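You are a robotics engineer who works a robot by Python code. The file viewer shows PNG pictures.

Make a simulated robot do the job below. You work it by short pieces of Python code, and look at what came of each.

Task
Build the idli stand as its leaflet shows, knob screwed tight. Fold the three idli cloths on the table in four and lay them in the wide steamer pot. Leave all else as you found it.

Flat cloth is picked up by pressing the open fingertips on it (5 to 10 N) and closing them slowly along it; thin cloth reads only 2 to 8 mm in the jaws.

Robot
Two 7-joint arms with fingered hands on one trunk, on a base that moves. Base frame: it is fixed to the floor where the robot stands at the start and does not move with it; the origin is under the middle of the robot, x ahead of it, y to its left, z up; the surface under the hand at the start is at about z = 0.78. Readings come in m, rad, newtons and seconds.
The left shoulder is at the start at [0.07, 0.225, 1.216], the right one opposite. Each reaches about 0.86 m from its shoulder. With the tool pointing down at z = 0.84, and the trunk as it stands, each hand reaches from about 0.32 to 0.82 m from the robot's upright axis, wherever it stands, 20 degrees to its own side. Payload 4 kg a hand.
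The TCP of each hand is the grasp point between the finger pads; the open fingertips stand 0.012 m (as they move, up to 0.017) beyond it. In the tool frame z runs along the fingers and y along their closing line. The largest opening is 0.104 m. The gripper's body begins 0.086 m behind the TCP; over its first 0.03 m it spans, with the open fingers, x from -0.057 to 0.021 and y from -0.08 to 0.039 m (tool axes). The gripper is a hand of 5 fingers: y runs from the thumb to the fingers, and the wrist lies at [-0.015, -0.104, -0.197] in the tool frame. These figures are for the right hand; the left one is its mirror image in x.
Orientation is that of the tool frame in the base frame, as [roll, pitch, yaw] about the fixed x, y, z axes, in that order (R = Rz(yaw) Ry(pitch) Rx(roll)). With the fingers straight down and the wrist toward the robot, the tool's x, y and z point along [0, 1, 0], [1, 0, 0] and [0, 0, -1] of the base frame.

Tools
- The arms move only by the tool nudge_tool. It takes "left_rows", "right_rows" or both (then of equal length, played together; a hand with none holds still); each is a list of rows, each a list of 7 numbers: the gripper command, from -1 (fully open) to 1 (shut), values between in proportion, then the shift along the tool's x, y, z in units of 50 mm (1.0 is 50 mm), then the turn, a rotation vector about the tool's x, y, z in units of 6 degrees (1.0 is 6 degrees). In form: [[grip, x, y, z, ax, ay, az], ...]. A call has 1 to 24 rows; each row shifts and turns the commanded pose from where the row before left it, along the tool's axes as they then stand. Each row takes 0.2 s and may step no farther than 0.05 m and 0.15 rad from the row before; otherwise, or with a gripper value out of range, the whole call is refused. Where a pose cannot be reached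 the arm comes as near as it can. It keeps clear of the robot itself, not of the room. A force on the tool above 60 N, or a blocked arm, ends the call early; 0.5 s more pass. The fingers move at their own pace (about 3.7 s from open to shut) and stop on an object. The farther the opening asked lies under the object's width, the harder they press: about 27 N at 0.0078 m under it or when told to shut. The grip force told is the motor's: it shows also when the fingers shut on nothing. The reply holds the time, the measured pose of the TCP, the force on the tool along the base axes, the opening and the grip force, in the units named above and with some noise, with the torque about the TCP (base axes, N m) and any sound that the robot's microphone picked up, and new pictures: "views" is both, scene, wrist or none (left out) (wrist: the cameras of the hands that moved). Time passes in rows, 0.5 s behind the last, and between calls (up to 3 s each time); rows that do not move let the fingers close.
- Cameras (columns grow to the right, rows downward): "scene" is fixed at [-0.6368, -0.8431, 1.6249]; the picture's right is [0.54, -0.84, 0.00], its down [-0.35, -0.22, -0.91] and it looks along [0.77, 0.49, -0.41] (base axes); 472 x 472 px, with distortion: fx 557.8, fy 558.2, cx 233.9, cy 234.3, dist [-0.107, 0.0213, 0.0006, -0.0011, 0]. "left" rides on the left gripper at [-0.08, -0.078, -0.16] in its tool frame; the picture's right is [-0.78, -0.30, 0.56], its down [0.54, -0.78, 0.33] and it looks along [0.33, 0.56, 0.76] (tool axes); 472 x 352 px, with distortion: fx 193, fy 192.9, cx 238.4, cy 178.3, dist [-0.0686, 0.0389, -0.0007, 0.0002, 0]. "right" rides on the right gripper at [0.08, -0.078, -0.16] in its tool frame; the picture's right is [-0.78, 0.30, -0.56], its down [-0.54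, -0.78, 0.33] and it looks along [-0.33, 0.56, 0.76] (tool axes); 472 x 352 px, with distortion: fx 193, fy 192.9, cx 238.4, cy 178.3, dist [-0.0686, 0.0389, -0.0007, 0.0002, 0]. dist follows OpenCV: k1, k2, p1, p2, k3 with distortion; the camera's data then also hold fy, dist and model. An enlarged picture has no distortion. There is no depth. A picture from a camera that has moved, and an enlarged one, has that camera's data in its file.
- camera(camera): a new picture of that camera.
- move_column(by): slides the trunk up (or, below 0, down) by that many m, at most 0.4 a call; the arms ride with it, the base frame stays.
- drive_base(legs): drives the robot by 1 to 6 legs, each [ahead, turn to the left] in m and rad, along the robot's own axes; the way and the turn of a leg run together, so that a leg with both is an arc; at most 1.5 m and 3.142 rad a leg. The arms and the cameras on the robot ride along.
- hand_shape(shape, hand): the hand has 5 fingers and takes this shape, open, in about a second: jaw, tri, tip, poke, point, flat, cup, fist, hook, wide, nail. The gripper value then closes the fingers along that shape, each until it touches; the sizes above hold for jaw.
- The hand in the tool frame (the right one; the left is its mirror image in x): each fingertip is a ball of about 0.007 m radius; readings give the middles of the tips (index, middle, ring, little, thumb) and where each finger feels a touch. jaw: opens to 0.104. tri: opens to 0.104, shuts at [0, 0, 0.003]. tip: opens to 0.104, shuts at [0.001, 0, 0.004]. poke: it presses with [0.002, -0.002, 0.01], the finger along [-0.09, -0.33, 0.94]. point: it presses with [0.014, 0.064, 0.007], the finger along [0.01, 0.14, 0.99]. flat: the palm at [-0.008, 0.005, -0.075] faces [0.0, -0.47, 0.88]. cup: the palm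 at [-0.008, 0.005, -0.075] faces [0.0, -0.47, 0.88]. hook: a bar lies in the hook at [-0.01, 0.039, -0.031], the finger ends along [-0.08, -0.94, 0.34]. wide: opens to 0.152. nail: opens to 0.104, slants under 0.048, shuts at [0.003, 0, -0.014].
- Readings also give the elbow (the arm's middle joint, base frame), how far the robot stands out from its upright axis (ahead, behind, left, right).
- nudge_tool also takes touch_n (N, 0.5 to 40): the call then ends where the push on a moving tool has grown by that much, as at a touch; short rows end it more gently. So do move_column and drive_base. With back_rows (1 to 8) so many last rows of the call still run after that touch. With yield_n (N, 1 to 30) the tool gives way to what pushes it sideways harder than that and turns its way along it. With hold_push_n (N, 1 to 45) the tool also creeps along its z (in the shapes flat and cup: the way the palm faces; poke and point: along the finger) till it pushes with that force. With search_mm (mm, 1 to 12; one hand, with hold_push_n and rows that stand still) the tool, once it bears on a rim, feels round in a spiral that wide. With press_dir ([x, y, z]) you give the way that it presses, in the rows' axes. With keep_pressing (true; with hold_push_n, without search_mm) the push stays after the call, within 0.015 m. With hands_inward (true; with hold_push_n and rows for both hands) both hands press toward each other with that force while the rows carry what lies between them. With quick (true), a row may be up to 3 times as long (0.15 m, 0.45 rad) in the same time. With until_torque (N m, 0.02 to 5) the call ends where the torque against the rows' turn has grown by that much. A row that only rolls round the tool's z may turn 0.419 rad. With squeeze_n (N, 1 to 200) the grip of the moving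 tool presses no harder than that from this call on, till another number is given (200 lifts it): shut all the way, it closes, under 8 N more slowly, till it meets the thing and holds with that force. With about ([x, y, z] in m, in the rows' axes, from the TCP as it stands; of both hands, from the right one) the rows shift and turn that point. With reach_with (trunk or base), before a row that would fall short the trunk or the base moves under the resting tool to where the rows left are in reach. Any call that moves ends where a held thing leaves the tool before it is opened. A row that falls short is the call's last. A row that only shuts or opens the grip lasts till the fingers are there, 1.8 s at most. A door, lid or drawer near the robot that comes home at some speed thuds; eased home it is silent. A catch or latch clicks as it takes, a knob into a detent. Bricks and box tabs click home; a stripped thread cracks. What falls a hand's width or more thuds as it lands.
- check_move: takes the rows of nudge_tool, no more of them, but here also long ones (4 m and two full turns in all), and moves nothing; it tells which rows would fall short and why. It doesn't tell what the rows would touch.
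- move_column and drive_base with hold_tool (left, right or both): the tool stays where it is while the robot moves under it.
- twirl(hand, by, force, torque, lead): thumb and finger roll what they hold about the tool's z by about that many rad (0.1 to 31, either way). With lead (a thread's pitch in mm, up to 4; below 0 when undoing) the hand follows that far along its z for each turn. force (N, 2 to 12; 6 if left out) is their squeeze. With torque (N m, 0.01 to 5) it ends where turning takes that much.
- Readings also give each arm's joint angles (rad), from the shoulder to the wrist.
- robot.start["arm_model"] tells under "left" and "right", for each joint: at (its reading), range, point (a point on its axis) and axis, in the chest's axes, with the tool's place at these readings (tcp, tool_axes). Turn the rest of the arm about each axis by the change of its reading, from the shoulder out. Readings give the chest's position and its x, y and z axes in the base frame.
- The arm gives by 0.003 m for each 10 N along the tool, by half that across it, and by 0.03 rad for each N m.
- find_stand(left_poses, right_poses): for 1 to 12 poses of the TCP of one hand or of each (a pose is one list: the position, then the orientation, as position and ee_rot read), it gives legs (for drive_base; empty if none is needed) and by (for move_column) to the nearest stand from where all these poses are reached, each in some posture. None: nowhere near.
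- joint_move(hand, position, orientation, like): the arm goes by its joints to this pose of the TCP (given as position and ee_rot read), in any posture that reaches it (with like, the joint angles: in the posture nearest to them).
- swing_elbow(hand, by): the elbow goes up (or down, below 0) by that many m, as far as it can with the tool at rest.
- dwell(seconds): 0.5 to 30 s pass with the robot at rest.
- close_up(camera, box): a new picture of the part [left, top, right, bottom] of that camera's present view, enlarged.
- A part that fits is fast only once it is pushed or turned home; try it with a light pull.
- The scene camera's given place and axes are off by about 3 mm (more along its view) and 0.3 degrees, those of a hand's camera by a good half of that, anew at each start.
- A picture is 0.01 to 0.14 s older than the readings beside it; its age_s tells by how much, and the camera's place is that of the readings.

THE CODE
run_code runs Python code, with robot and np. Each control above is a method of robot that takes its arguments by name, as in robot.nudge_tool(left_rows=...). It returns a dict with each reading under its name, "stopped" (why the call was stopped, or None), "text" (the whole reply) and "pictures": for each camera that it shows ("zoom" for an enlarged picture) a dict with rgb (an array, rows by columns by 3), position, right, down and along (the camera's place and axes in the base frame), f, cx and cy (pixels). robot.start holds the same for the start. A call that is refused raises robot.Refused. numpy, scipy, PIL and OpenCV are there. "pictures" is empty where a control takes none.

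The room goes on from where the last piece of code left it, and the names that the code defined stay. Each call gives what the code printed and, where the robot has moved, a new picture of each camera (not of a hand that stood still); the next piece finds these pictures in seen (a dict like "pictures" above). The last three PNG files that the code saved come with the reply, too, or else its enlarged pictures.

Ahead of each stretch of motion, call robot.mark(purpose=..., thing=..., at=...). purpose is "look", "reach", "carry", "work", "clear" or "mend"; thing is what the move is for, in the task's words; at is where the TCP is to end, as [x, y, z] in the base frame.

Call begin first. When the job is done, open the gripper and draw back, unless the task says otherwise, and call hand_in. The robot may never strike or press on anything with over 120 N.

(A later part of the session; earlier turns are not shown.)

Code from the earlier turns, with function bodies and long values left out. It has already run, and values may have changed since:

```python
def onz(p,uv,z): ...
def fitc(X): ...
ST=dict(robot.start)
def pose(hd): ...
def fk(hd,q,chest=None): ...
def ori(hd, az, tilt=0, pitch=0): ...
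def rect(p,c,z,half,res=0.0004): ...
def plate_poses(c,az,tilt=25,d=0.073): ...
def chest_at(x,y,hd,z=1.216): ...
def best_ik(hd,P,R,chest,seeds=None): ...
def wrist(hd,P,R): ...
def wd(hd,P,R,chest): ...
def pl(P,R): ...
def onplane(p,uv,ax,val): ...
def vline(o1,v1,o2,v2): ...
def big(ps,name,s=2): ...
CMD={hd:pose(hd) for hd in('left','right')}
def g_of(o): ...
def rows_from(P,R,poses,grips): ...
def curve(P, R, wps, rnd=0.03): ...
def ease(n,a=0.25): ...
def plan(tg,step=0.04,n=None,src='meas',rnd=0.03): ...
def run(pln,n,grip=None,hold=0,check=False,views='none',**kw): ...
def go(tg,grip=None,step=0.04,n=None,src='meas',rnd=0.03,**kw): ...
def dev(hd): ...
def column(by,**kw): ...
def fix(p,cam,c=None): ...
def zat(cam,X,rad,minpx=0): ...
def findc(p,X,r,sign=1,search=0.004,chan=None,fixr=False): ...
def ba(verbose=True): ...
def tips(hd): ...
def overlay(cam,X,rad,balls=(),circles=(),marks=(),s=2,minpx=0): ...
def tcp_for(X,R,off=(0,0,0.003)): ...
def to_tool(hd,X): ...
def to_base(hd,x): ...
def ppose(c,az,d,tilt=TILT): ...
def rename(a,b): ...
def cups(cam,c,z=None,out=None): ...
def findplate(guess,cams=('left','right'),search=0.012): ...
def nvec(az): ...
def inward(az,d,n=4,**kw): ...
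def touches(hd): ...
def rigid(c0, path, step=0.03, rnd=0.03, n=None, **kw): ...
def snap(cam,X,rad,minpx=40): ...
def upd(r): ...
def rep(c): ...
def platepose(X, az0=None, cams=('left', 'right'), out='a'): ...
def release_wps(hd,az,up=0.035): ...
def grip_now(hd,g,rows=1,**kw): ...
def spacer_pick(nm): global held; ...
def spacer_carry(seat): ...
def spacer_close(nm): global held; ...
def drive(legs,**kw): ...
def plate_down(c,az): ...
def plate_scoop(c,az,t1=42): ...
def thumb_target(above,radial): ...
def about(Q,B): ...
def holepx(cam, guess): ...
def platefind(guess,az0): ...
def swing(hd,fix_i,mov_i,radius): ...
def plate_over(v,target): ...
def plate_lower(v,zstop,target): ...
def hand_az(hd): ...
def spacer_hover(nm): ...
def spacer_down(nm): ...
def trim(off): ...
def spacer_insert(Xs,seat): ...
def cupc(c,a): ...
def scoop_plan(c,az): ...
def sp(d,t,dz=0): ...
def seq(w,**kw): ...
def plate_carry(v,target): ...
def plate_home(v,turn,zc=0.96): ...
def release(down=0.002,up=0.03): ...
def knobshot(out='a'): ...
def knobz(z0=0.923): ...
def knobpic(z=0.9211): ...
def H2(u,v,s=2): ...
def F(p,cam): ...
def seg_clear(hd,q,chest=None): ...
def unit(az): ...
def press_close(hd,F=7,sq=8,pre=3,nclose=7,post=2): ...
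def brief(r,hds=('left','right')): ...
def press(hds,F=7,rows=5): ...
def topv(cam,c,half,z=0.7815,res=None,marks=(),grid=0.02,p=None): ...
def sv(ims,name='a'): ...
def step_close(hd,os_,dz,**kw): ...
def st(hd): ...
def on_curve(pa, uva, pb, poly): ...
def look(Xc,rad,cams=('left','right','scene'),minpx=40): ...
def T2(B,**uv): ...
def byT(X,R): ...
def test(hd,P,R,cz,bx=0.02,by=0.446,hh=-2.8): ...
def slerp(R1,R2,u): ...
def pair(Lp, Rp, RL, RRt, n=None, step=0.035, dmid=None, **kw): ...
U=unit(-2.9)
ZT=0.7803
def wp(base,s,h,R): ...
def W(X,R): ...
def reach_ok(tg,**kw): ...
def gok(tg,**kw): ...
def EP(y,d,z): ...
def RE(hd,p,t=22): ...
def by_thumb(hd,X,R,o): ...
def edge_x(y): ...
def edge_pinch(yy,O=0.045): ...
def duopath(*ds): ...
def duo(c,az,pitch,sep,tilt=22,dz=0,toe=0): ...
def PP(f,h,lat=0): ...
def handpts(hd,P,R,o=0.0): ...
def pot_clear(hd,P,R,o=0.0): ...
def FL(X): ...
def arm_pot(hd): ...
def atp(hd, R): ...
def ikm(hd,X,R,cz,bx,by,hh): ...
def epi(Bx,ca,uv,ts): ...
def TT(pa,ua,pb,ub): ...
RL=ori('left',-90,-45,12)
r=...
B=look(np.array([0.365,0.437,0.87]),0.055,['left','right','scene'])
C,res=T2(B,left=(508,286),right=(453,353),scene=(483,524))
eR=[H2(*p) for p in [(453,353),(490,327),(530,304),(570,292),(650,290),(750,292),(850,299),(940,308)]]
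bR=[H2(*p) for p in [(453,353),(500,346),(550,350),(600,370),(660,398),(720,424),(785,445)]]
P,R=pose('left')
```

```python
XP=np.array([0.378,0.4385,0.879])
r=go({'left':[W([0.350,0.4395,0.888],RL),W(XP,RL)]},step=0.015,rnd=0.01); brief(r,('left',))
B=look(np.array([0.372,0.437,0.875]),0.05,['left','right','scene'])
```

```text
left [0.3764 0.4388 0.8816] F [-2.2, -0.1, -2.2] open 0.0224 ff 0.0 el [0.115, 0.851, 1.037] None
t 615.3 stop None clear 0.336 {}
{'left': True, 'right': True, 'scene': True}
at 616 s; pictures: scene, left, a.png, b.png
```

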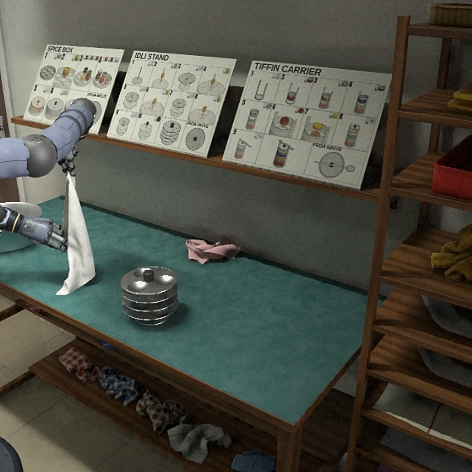

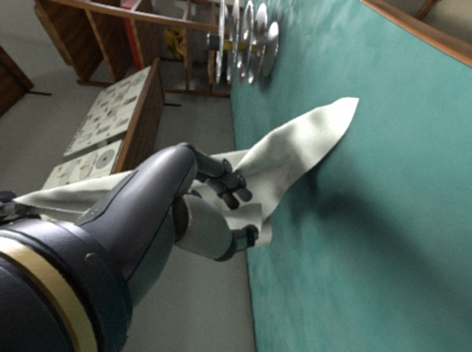

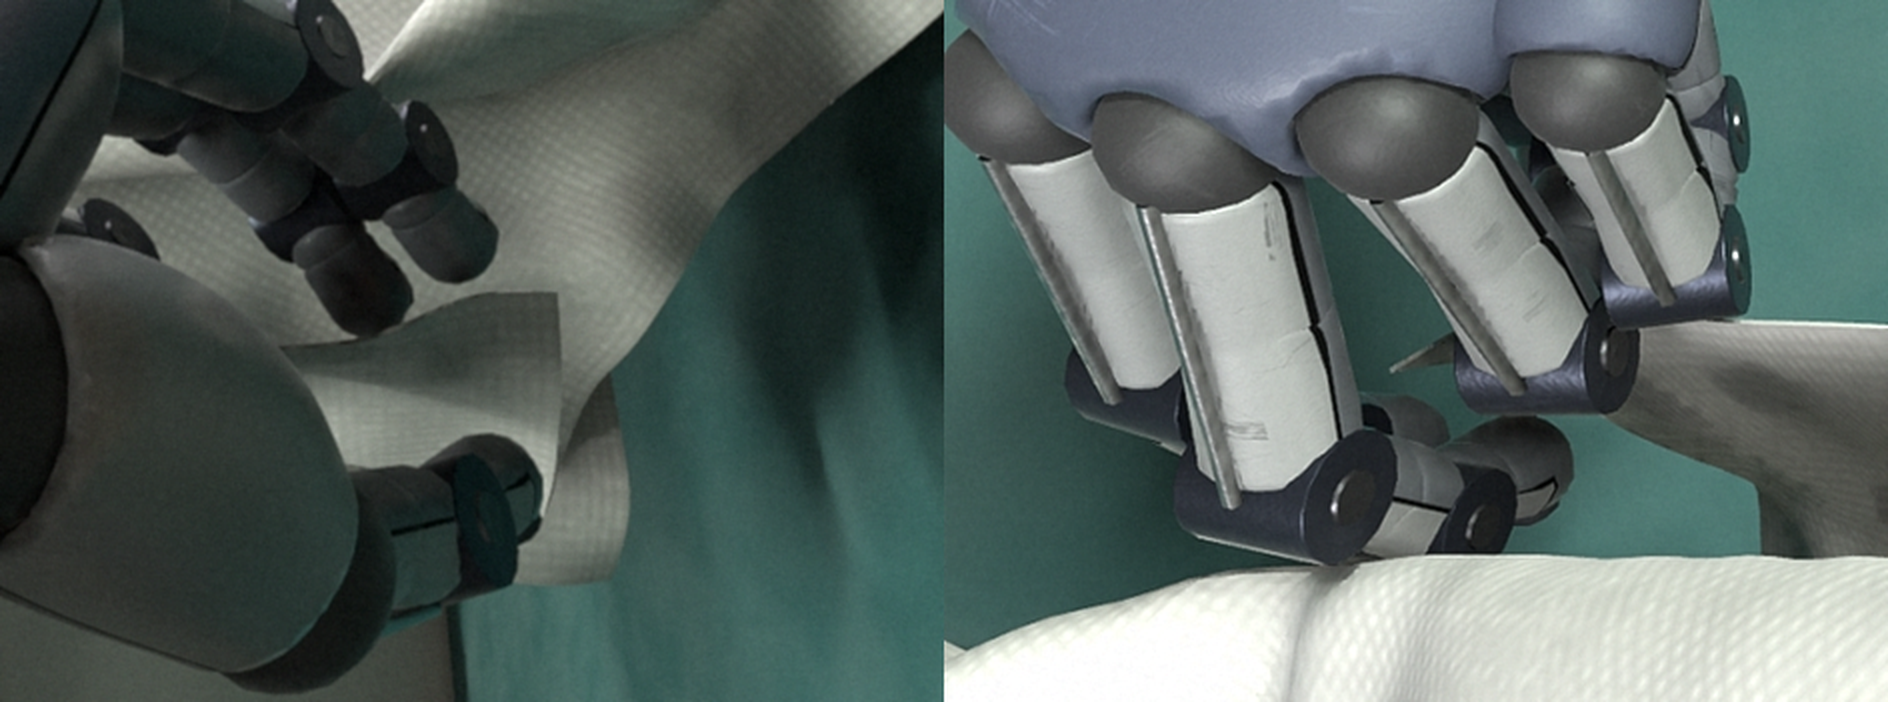

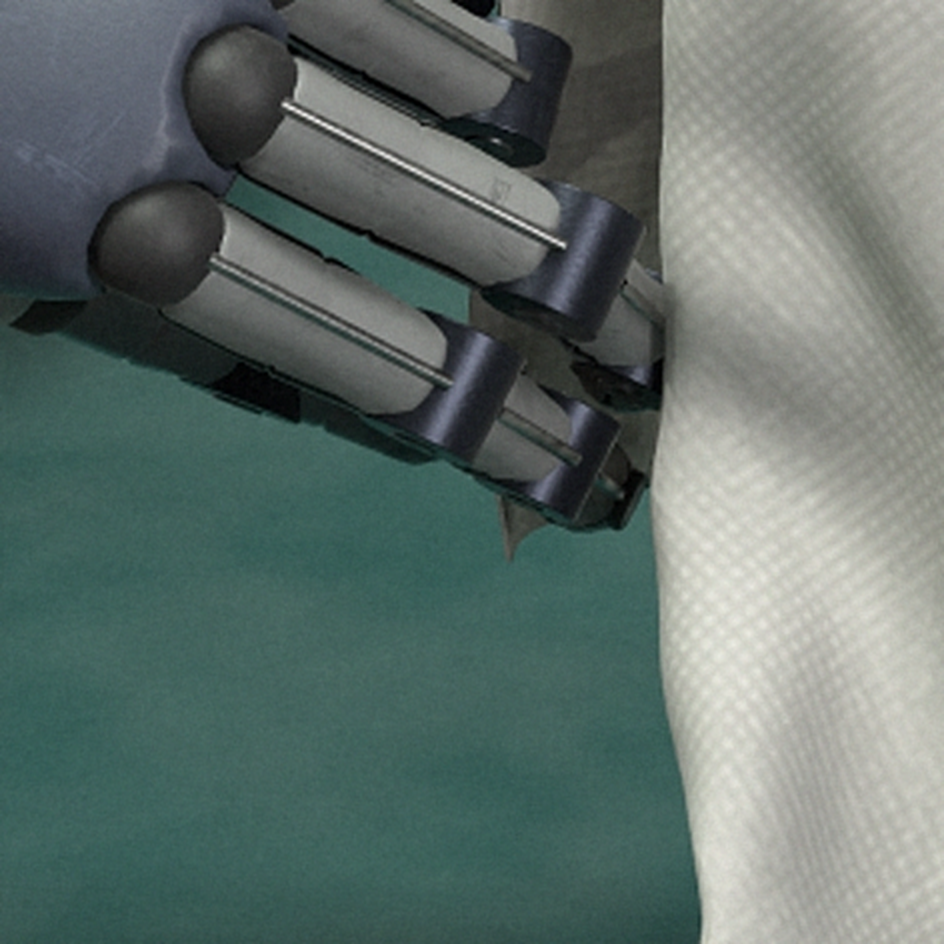

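```python
C,res=T2(B,left=(557,293),right=(446,372),scene=(510,560)); P,R=pose('left'); print(C,res,'tool',(R.T@(C-P)).round(4))
robot.mark(purpose='work',thing='white idli cloth (pinch the second corner)',at=[float(v) for v in P])
r=grip_now('left',1,5,squeeze_n=10); CMD['left']=pose('left'); brief(r)
print(np.linalg.norm(pose('left')[0]-pose('right')[0]))
B=look(np.array([0.372,0.437,0.875]),0.05,['left','right'])
```

```text
[0.3691 0.4316 0.8628] [[-0.4, -0.2], [0.7, 0.4], [-0.8, 0.6]] tool [-0.0192  0.0031  0.0089]
left [0.3762 0.4389 0.8816] F [-2.2, -0.1, -2.1] open 0.0 ff 10.4 el [0.115, 0.852, 1.037] None
right [0.424  0.41   1.1153] F [0.4, -1.8, -0.4] open 0.0 ff 9.9 el [0.126, 0.17, 1.278] None
t 618.9 stop None clear 0.336 {'left_mean force': [-2.19, -0.1, -2.15], 'right_mean force': [0.45, -1.77, -0.42]}
0.2402826252561761
{'left': True, 'right': True}
at 619 s; pictures: scene, left, a.png
```

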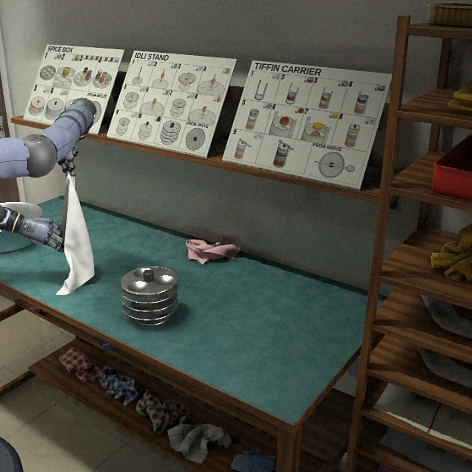

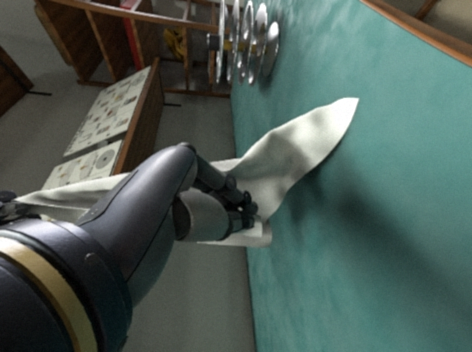

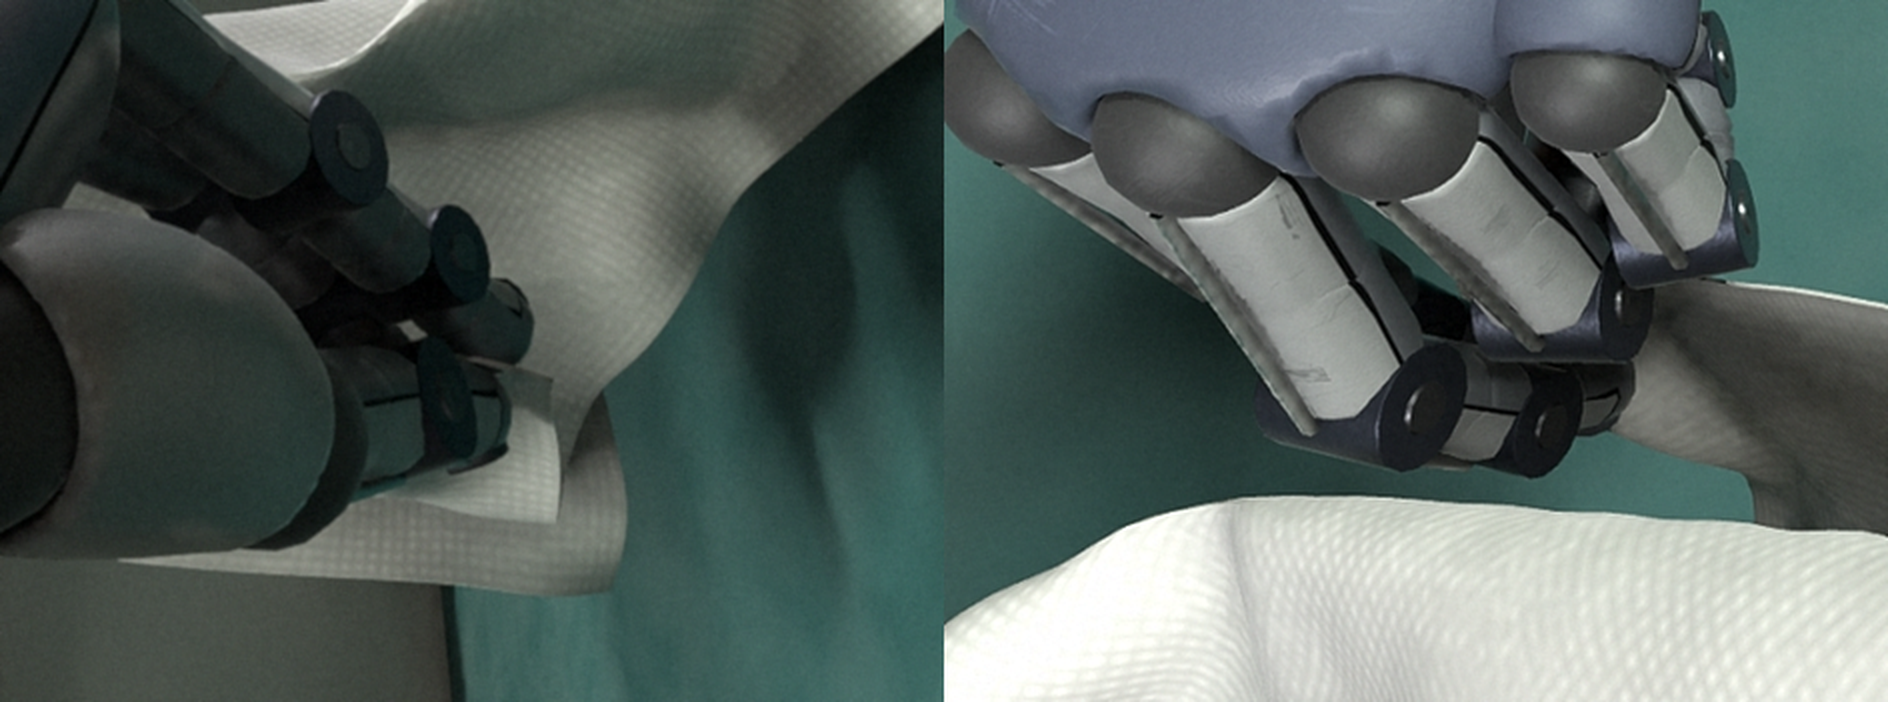

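```python
robot.mark(purpose='work',thing='white idli cloth (spread it between the hands)',at=[0.222,0.44,1.1])
r=drive([[0.0,0.36]],hold_tool='both'); brief(r)
RLh=ori('left',-93,12); RRh=ori('right',80,-12)
Xl=np.array([0.226,0.445,1.10]); Xr=Xl+0.248*U
pair(tcp_for(Xl,RLh),tcp_for(Xr,RRh),RLh,RRh,dmid=0.01,check=True)
ch=np.array([ST[k] for k in ST if 'chest' in k][0]); print(ch)
for nm,a,oa,b,ob in [('lay',[0.234,0.61,0.9],(-93,10,0),[0.484,0.597,0.9],(82,-10,0)),('put',[0.226,0.47,0.80],(-95,-10,-15),[0.476,0.46,0.80],(70,-15,20))]:
    A=ikm('left',a,ori('left',*oa),1.313,ch[0],ch[1],0.8); Bq=ikm('right',b,ori('right',*ob),1.313,ch[0],ch[1],0.8)
    print(nm,'L',A[0],A[1].round(2),'R',Bq[0],Bq[1].round(2))
```

```text
base [-0.1629, 0.5426, 0.004] None
left [0.3743 0.4331 0.8813] F [-0.2, 1.7, -3.8] open 0.0 ff 10.6 el [0.089, 0.832, 1.046] None
right [0.4224 0.4043 1.1153] F [0.1, -0.6, -0.5] open 0.0 ff 9.9 el [0.162, 0.108, 1.278] None
t 622.7 stop None clear 0.316 {}
every row is in reach
left fingertips at the last pose, as now bent (base frame): [[0.217, 0.444, 1.101], [0.234, 0.443, 1.096], [0.265, 0.448, 1.162], [0.278, 0.449, 1.165], [0.226, 0.452, 1.099]]
right fingertips at the last pose, as now bent (base frame): [[0.465, 0.434, 1.098], [0.482, 0.434, 1.099], [0.483, 0.426, 1.172], [0.493, 0.423, 1.179], [0.475, 0.426, 1.099]]
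[-0.1633  0.5411  1.3133]
lay L 0.000/0.79 [ 0.8   0.66 -1.22  1.73  1.52 -1.11 -0.75] R 0.000/0.46 [ 1.06  0.06 -1.2   0.78  1.4  -0.87 -1.  ]
put L 0.000/0.59 [ 0.67  0.19 -1.4   1.52  0.71 -1.08 -0.46] R 0.000/0.80 [ 0.76  0.4  -1.17  0.87 -0.95  0.46  1.38]
at 623 s; pictures: scene, right, left
```

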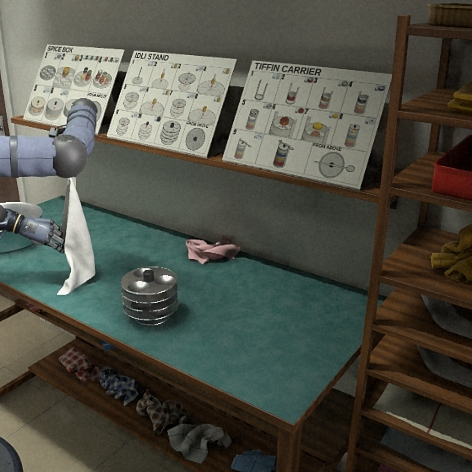

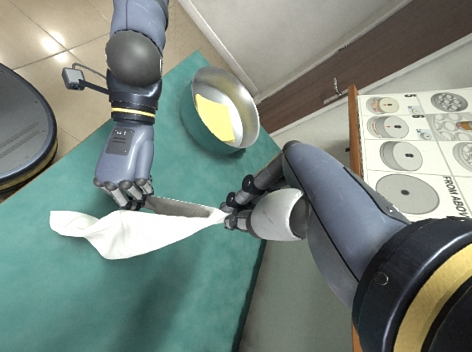

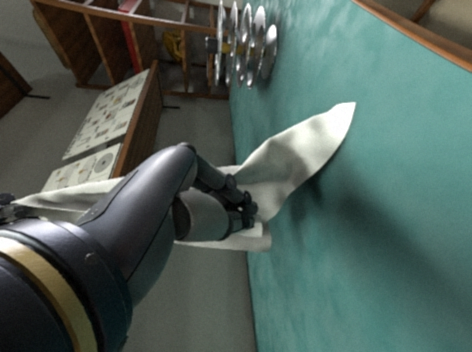

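```python
r=pair(tcp_for(Xl,RLh),tcp_for(Xr,RRh),RLh,RRh,dmid=0.012,step=0.022); brief(r)
B=look((Xr+Xl)/2-np.array([0,0,0.13]),0.22,['left','right','scene'])
```

```text
left [0.2265 0.4453 1.1029] F [-0.9, -1.0, -1.3] open 0.0 ff 10.1 el [0.2, 0.819, 1.173] None
right [0.4729 0.4327 1.1033] F [-0.3, -1.5, -1.0] open 0.0 ff 10.3 el [0.186, 0.142, 1.274] None
t 626.8 stop None clear 0.309 {}
{'left': True, 'right': True, 'scene': True}
at 629 s; pictures: scene, right, left, a.png, b.png
```

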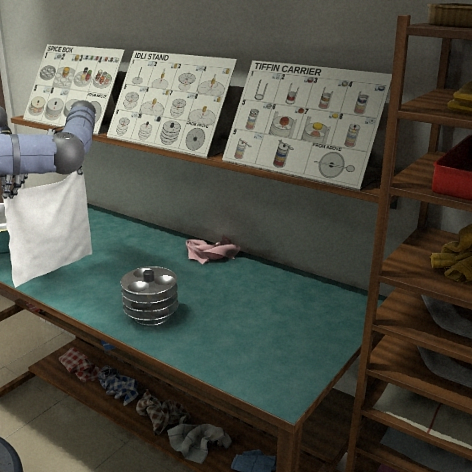

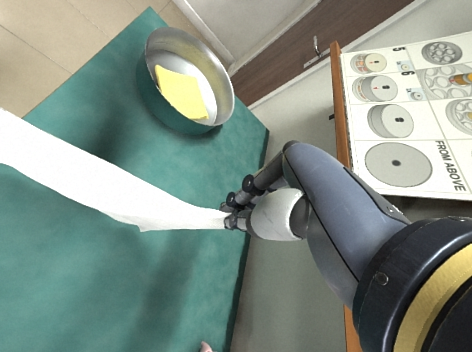

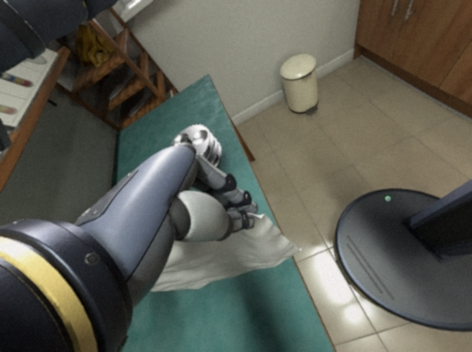

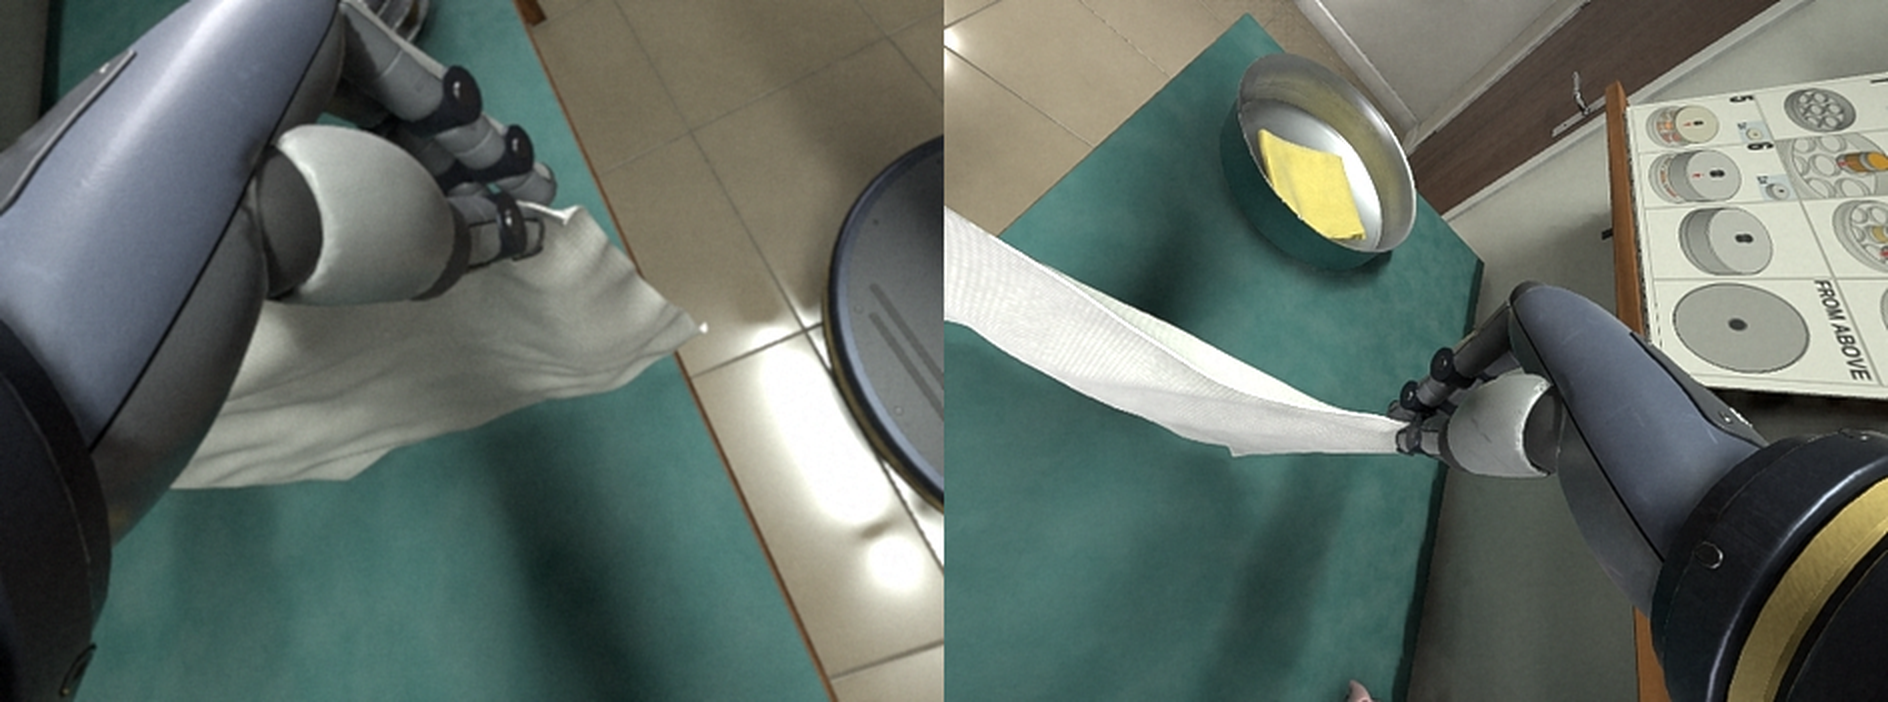

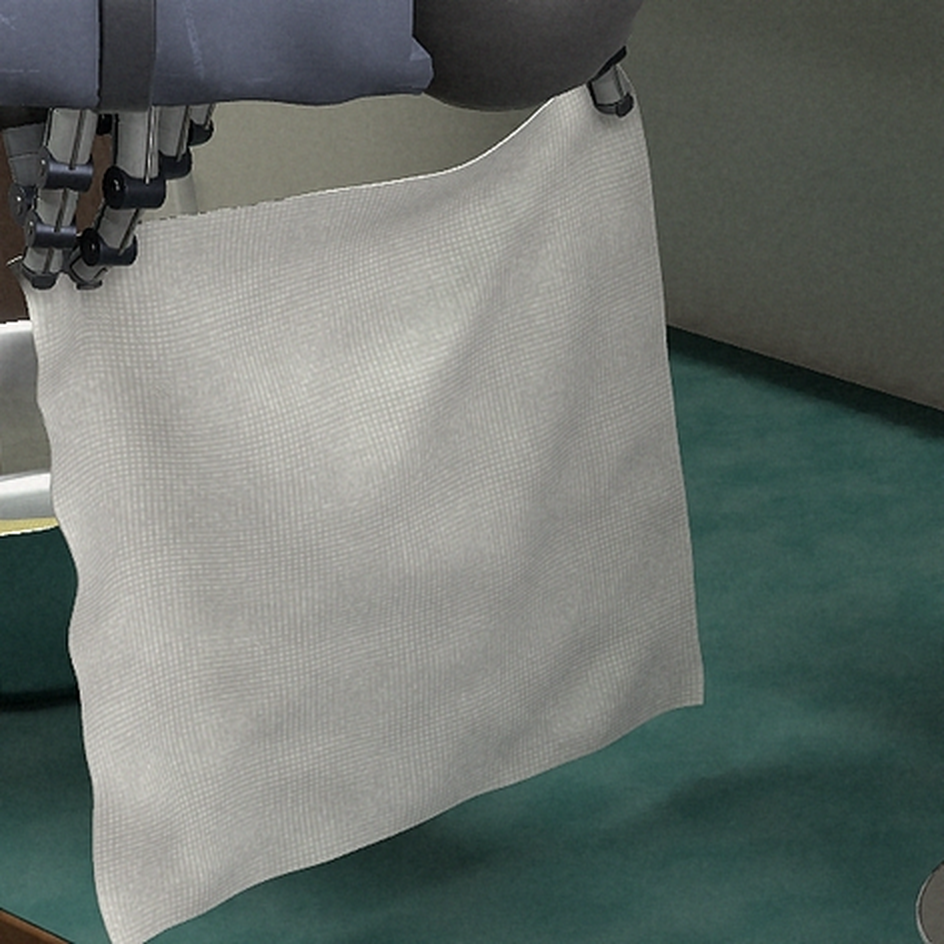

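```python
print('far',T2(B,right=(288,456),scene=(703,704)))
Bn=look(np.array([0.21,0.45,0.83]),0.04,['left','scene'])
```

```text
far (array([0.4859, 0.4277, 0.814 ]), [[0.4, 0.6], [-1.7, 0.6]])
{'left': True, 'scene': True}
at 629 s; pictures: a.png, b.png
```

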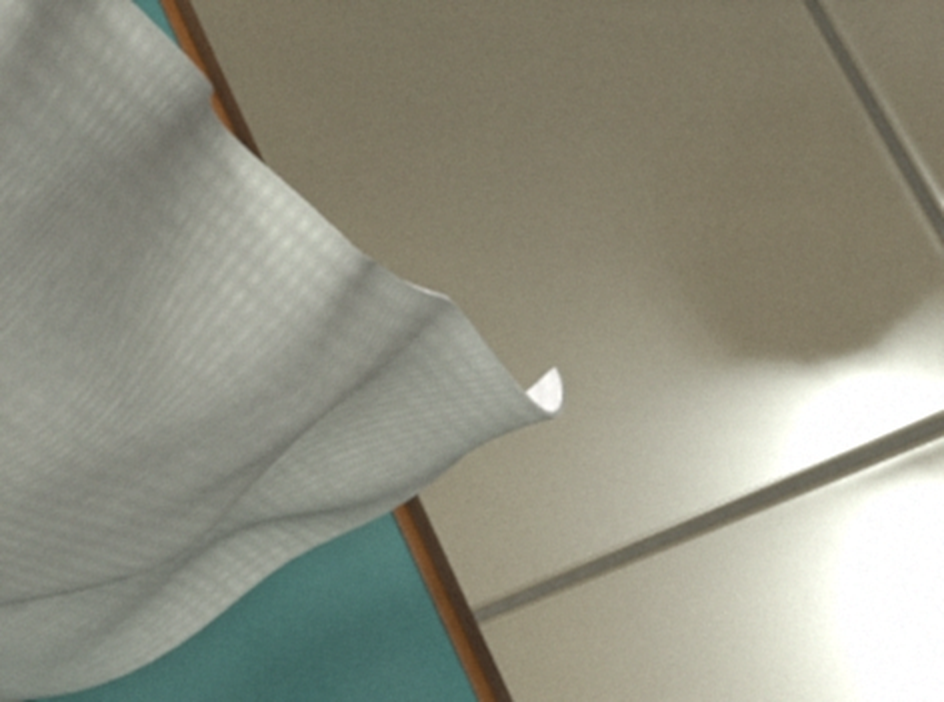

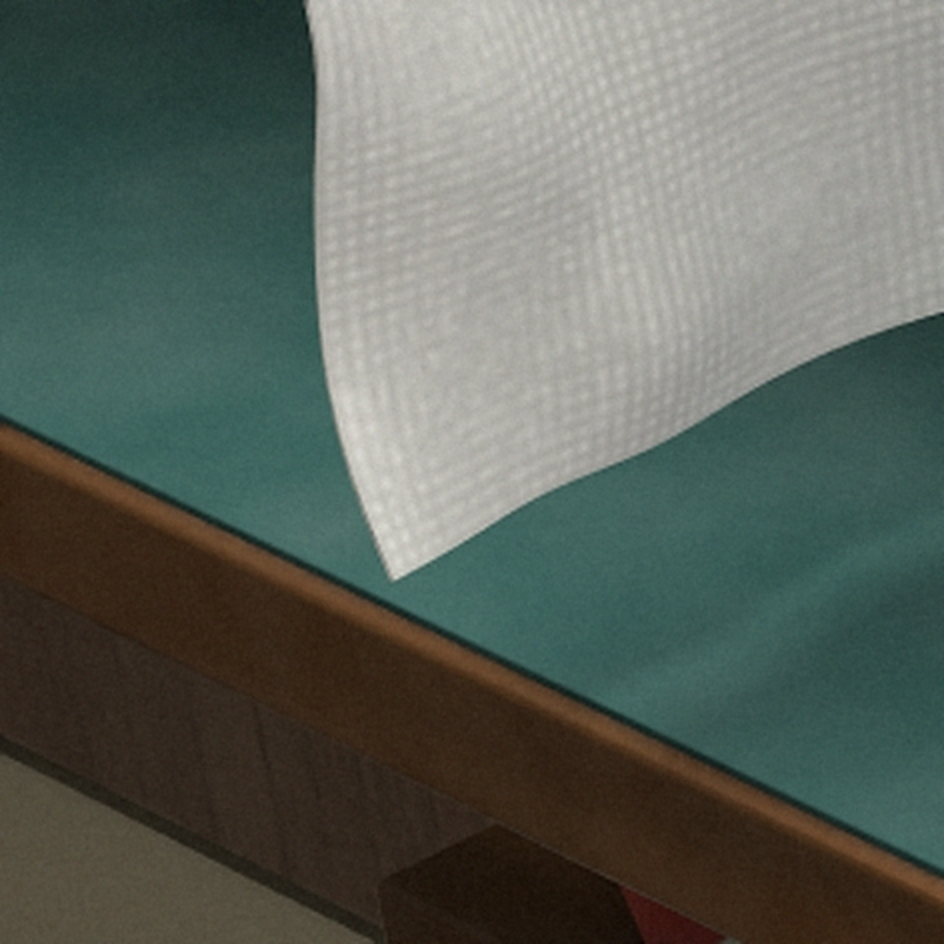

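```python
Cn,res=T2(Bn,left=(555,368),scene=(394,580)); print(Cn,res,'edge',edge_x(Cn[1]))
Cf=np.array([0.4859,0.4277,0.814])
print(np.linalg.norm(Cf-Cn), Xl[2]-Cn[2], Xr[2]-Cf[2])
```

```text
[0.2022 0.454  0.8157] [[0.3, 0.0], [0.3, -0.1]] edge 0.23155
0.28492151550909595 0.2843000000000001 0.28600000000000014
at 629 s; pictures: none, as the robot has not moved
```

```python
Lh=0.285
bl=np.array([0.2325,0.455,ZT]); br=bl+0.253*U
RLh=ori('left',-93,12); RRh=ori('right',82,-12)
path=[(0,Lh),(0.04,Lh-0.022),(0.16,Lh-0.142)]
tg={'left':[wp(bl,s,h,RLh) for s,h in path],'right':[wp(br,s,h,RRh) for s,h in path]}
robot.mark(purpose='work',thing='white idli cloth (first fold)',at=[float(v) for v in tg['left'][-1][0]])
r=gok(tg,step=0.02); brief(r)
B=look(np.array([0.35,0.52,0.80]),0.19,['left','right','scene'])
```

```text
left [0.241  0.6148 0.9257] F [0.1, -0.3, 1.0] open 0.0 ff 9.8 el [0.098, 0.951, 1.119] None
right [0.4928 0.6027 0.9258] F [-0.7, -1.6, -1.2] open 0.0 ff 10.3 el [0.215, 0.315, 1.191] None
t 632.5 stop None clear 0.284 {}
{'left': True, 'right': False, 'scene': True}
at 633 s; pictures: scene, right, left, a.png, b.png
```

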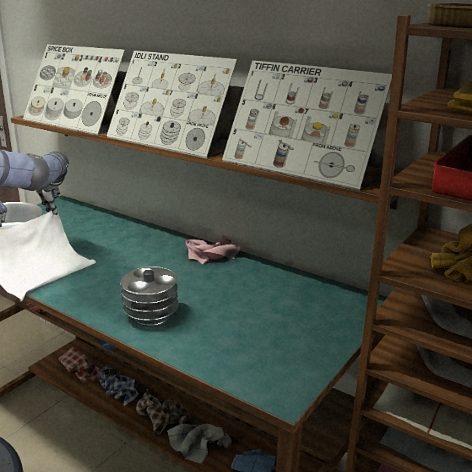

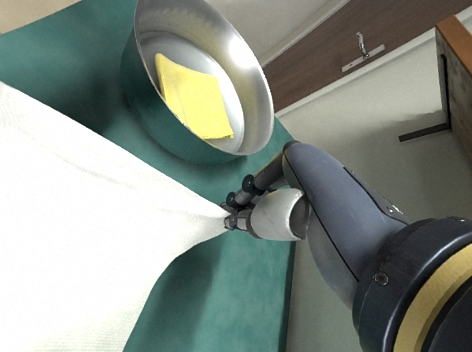

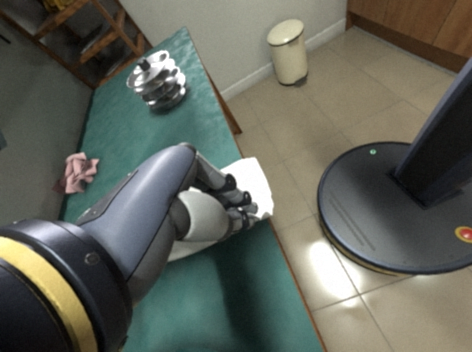

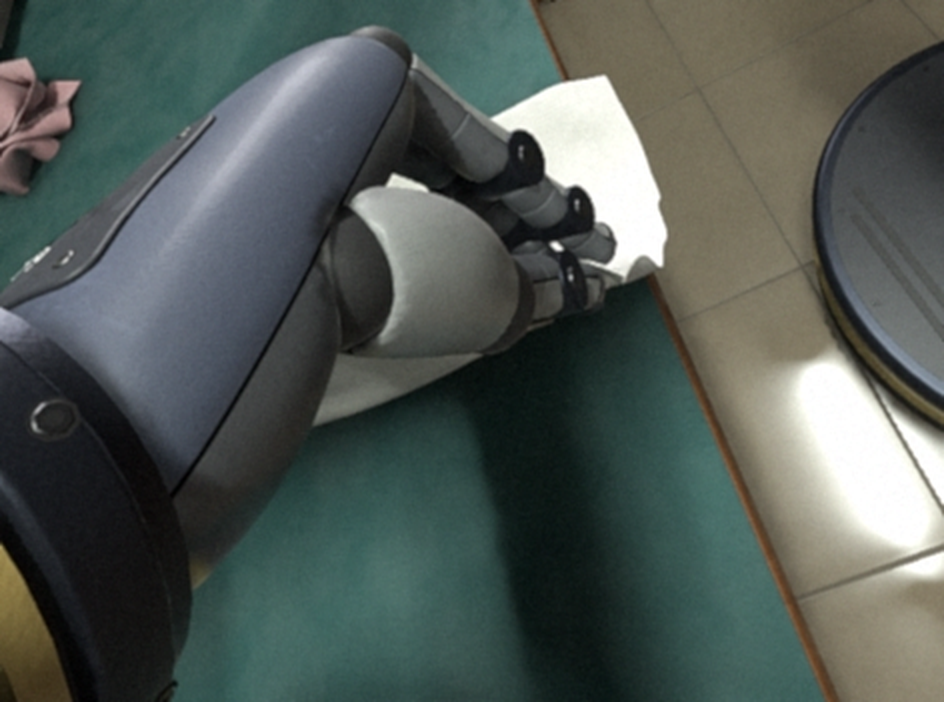

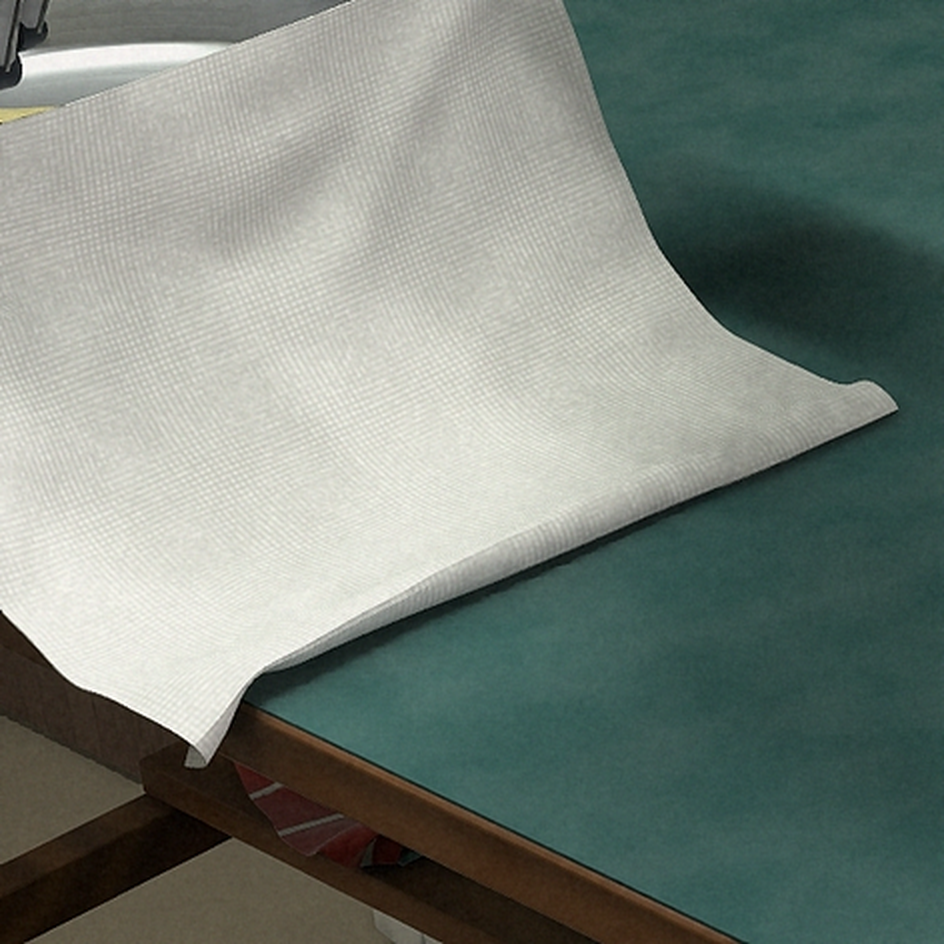

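```python
for uv in [(898,409),(700,494),(560,556),(400,621),(260,673)]:
    print(uv,onz(B['scene'],H2(*uv),0.7815))
B1=look(np.array([0.225,0.45,0.785]),0.035,['left','scene'])
z=zat('scene',np.array([0.47,0.43,0.785]),0.04,40); big([z],'c',2); zf=fix(z,'scene')
```

```text
(898, 409) [0.4958 0.4207 0.7815]
(700, 494) [0.4109 0.432  0.7815]
(560, 556) [0.3532 0.4384 0.7815]
(400, 621) [0.2931 0.4486 0.7815]
(260, 673) [0.2449 0.4598 0.7815]
{'left': True, 'scene': True}
at 633 s; pictures: a.png, b.png, c.png
```

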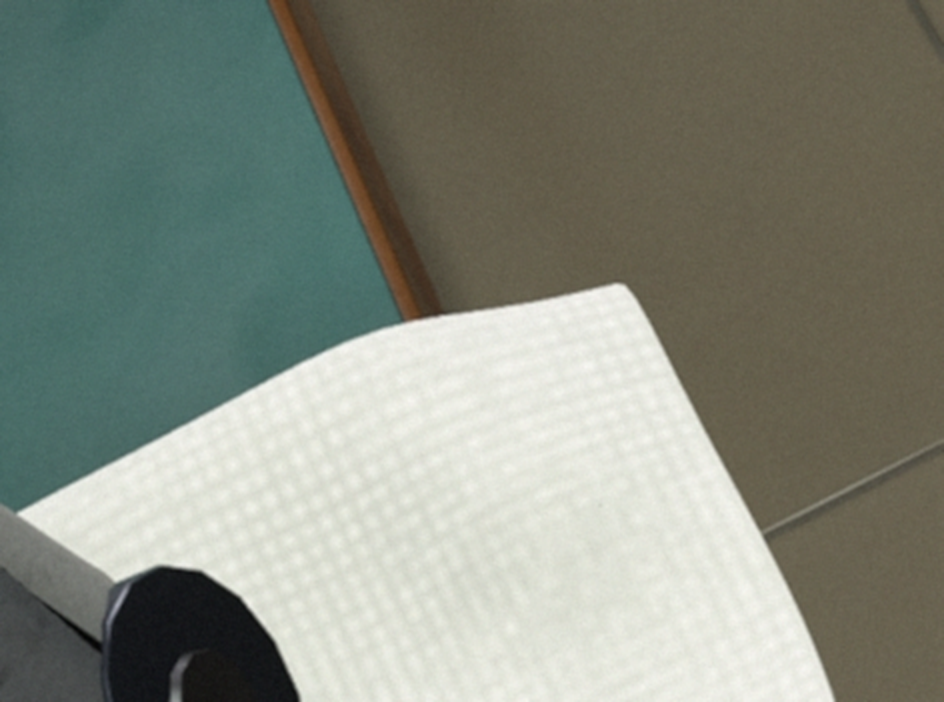

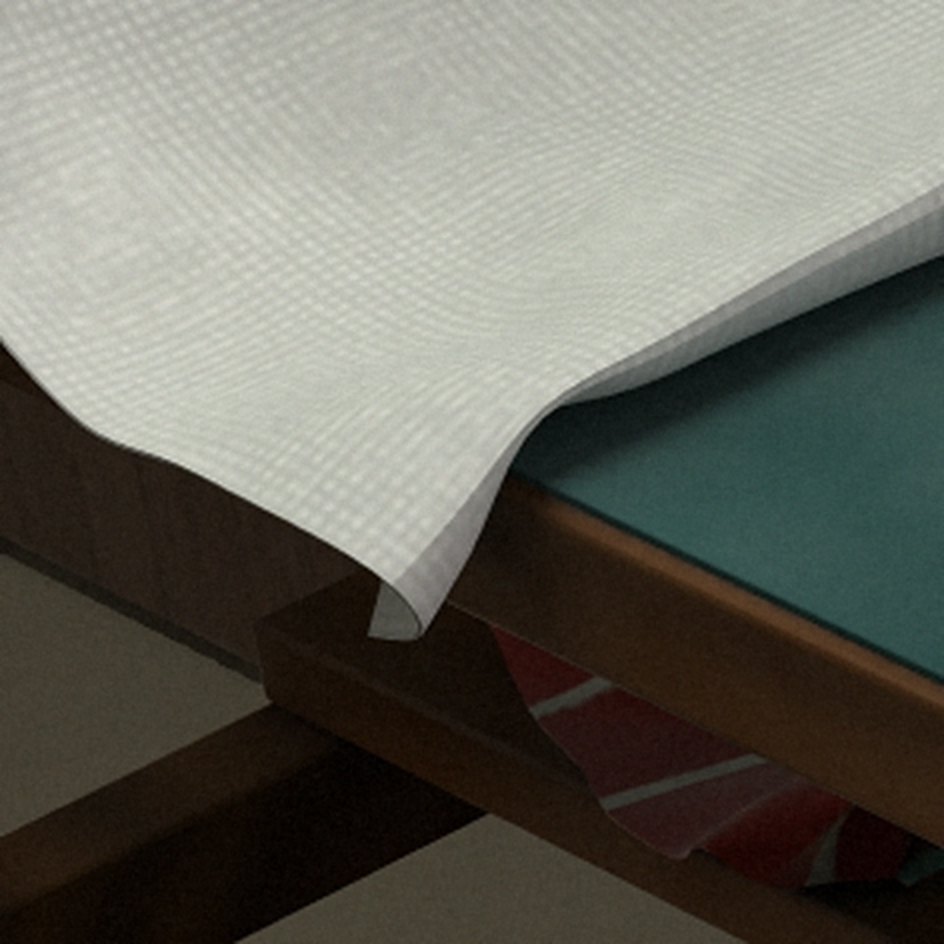

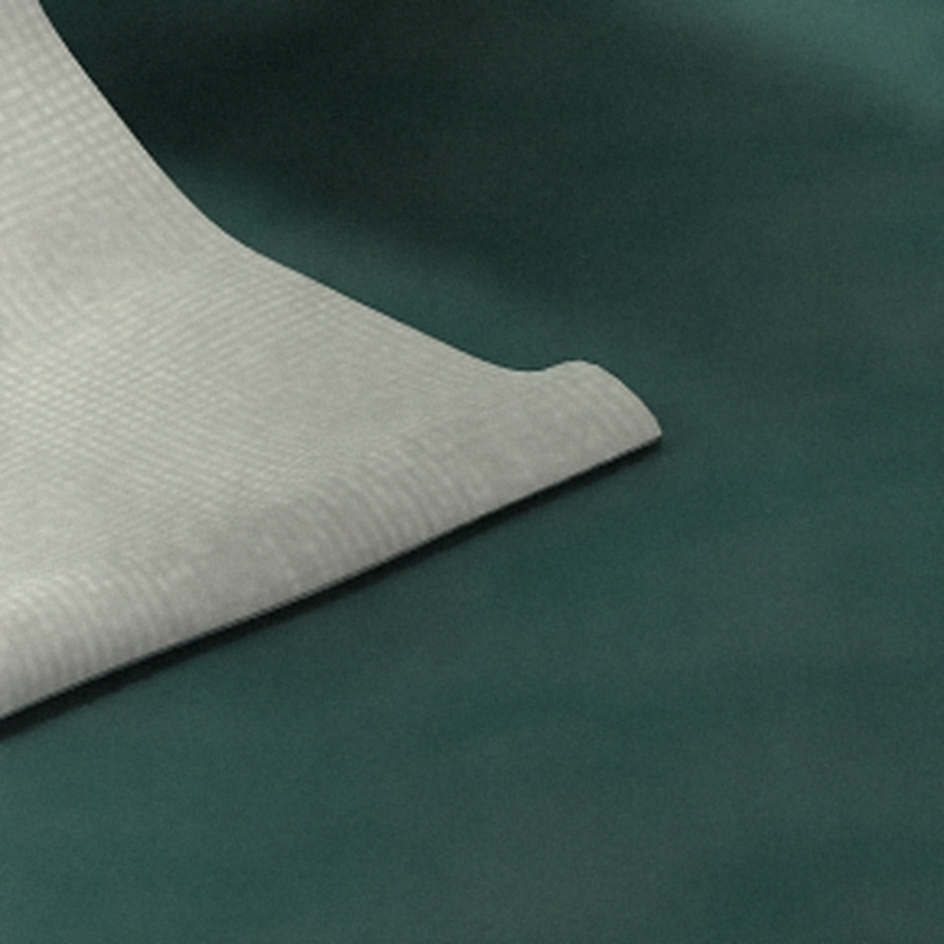

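```python
tg={'left':[wp(bl,0.192,0.148,RLh)],'right':[wp(br,0.19,0.148,RRh)]}
robot.mark(purpose='mend',thing='white idli cloth (unroll its edge)',at=[float(v) for v in tg['left'][-1][0]])
r=gok(tg,step=0.012); brief(r)
B=look(np.array([0.35,0.52,0.80]),0.19,['left','scene'])
```

```text
left [0.2431 0.647  0.9315] F [-0.9, -1.5, 0.3] open 0.0 ff 9.7 el [0.0869, 0.971, 1.129] None
right [0.4937 0.6323 0.9319] F [0.9, -2.8, 0.2] open 0.0 ff 10.0 el [0.215, 0.342, 1.195] None
t 634.0 stop None clear 0.303 {}
{'left': True, 'scene': True}
at 634 s; pictures: scene, right, left, a.png, b.png
```

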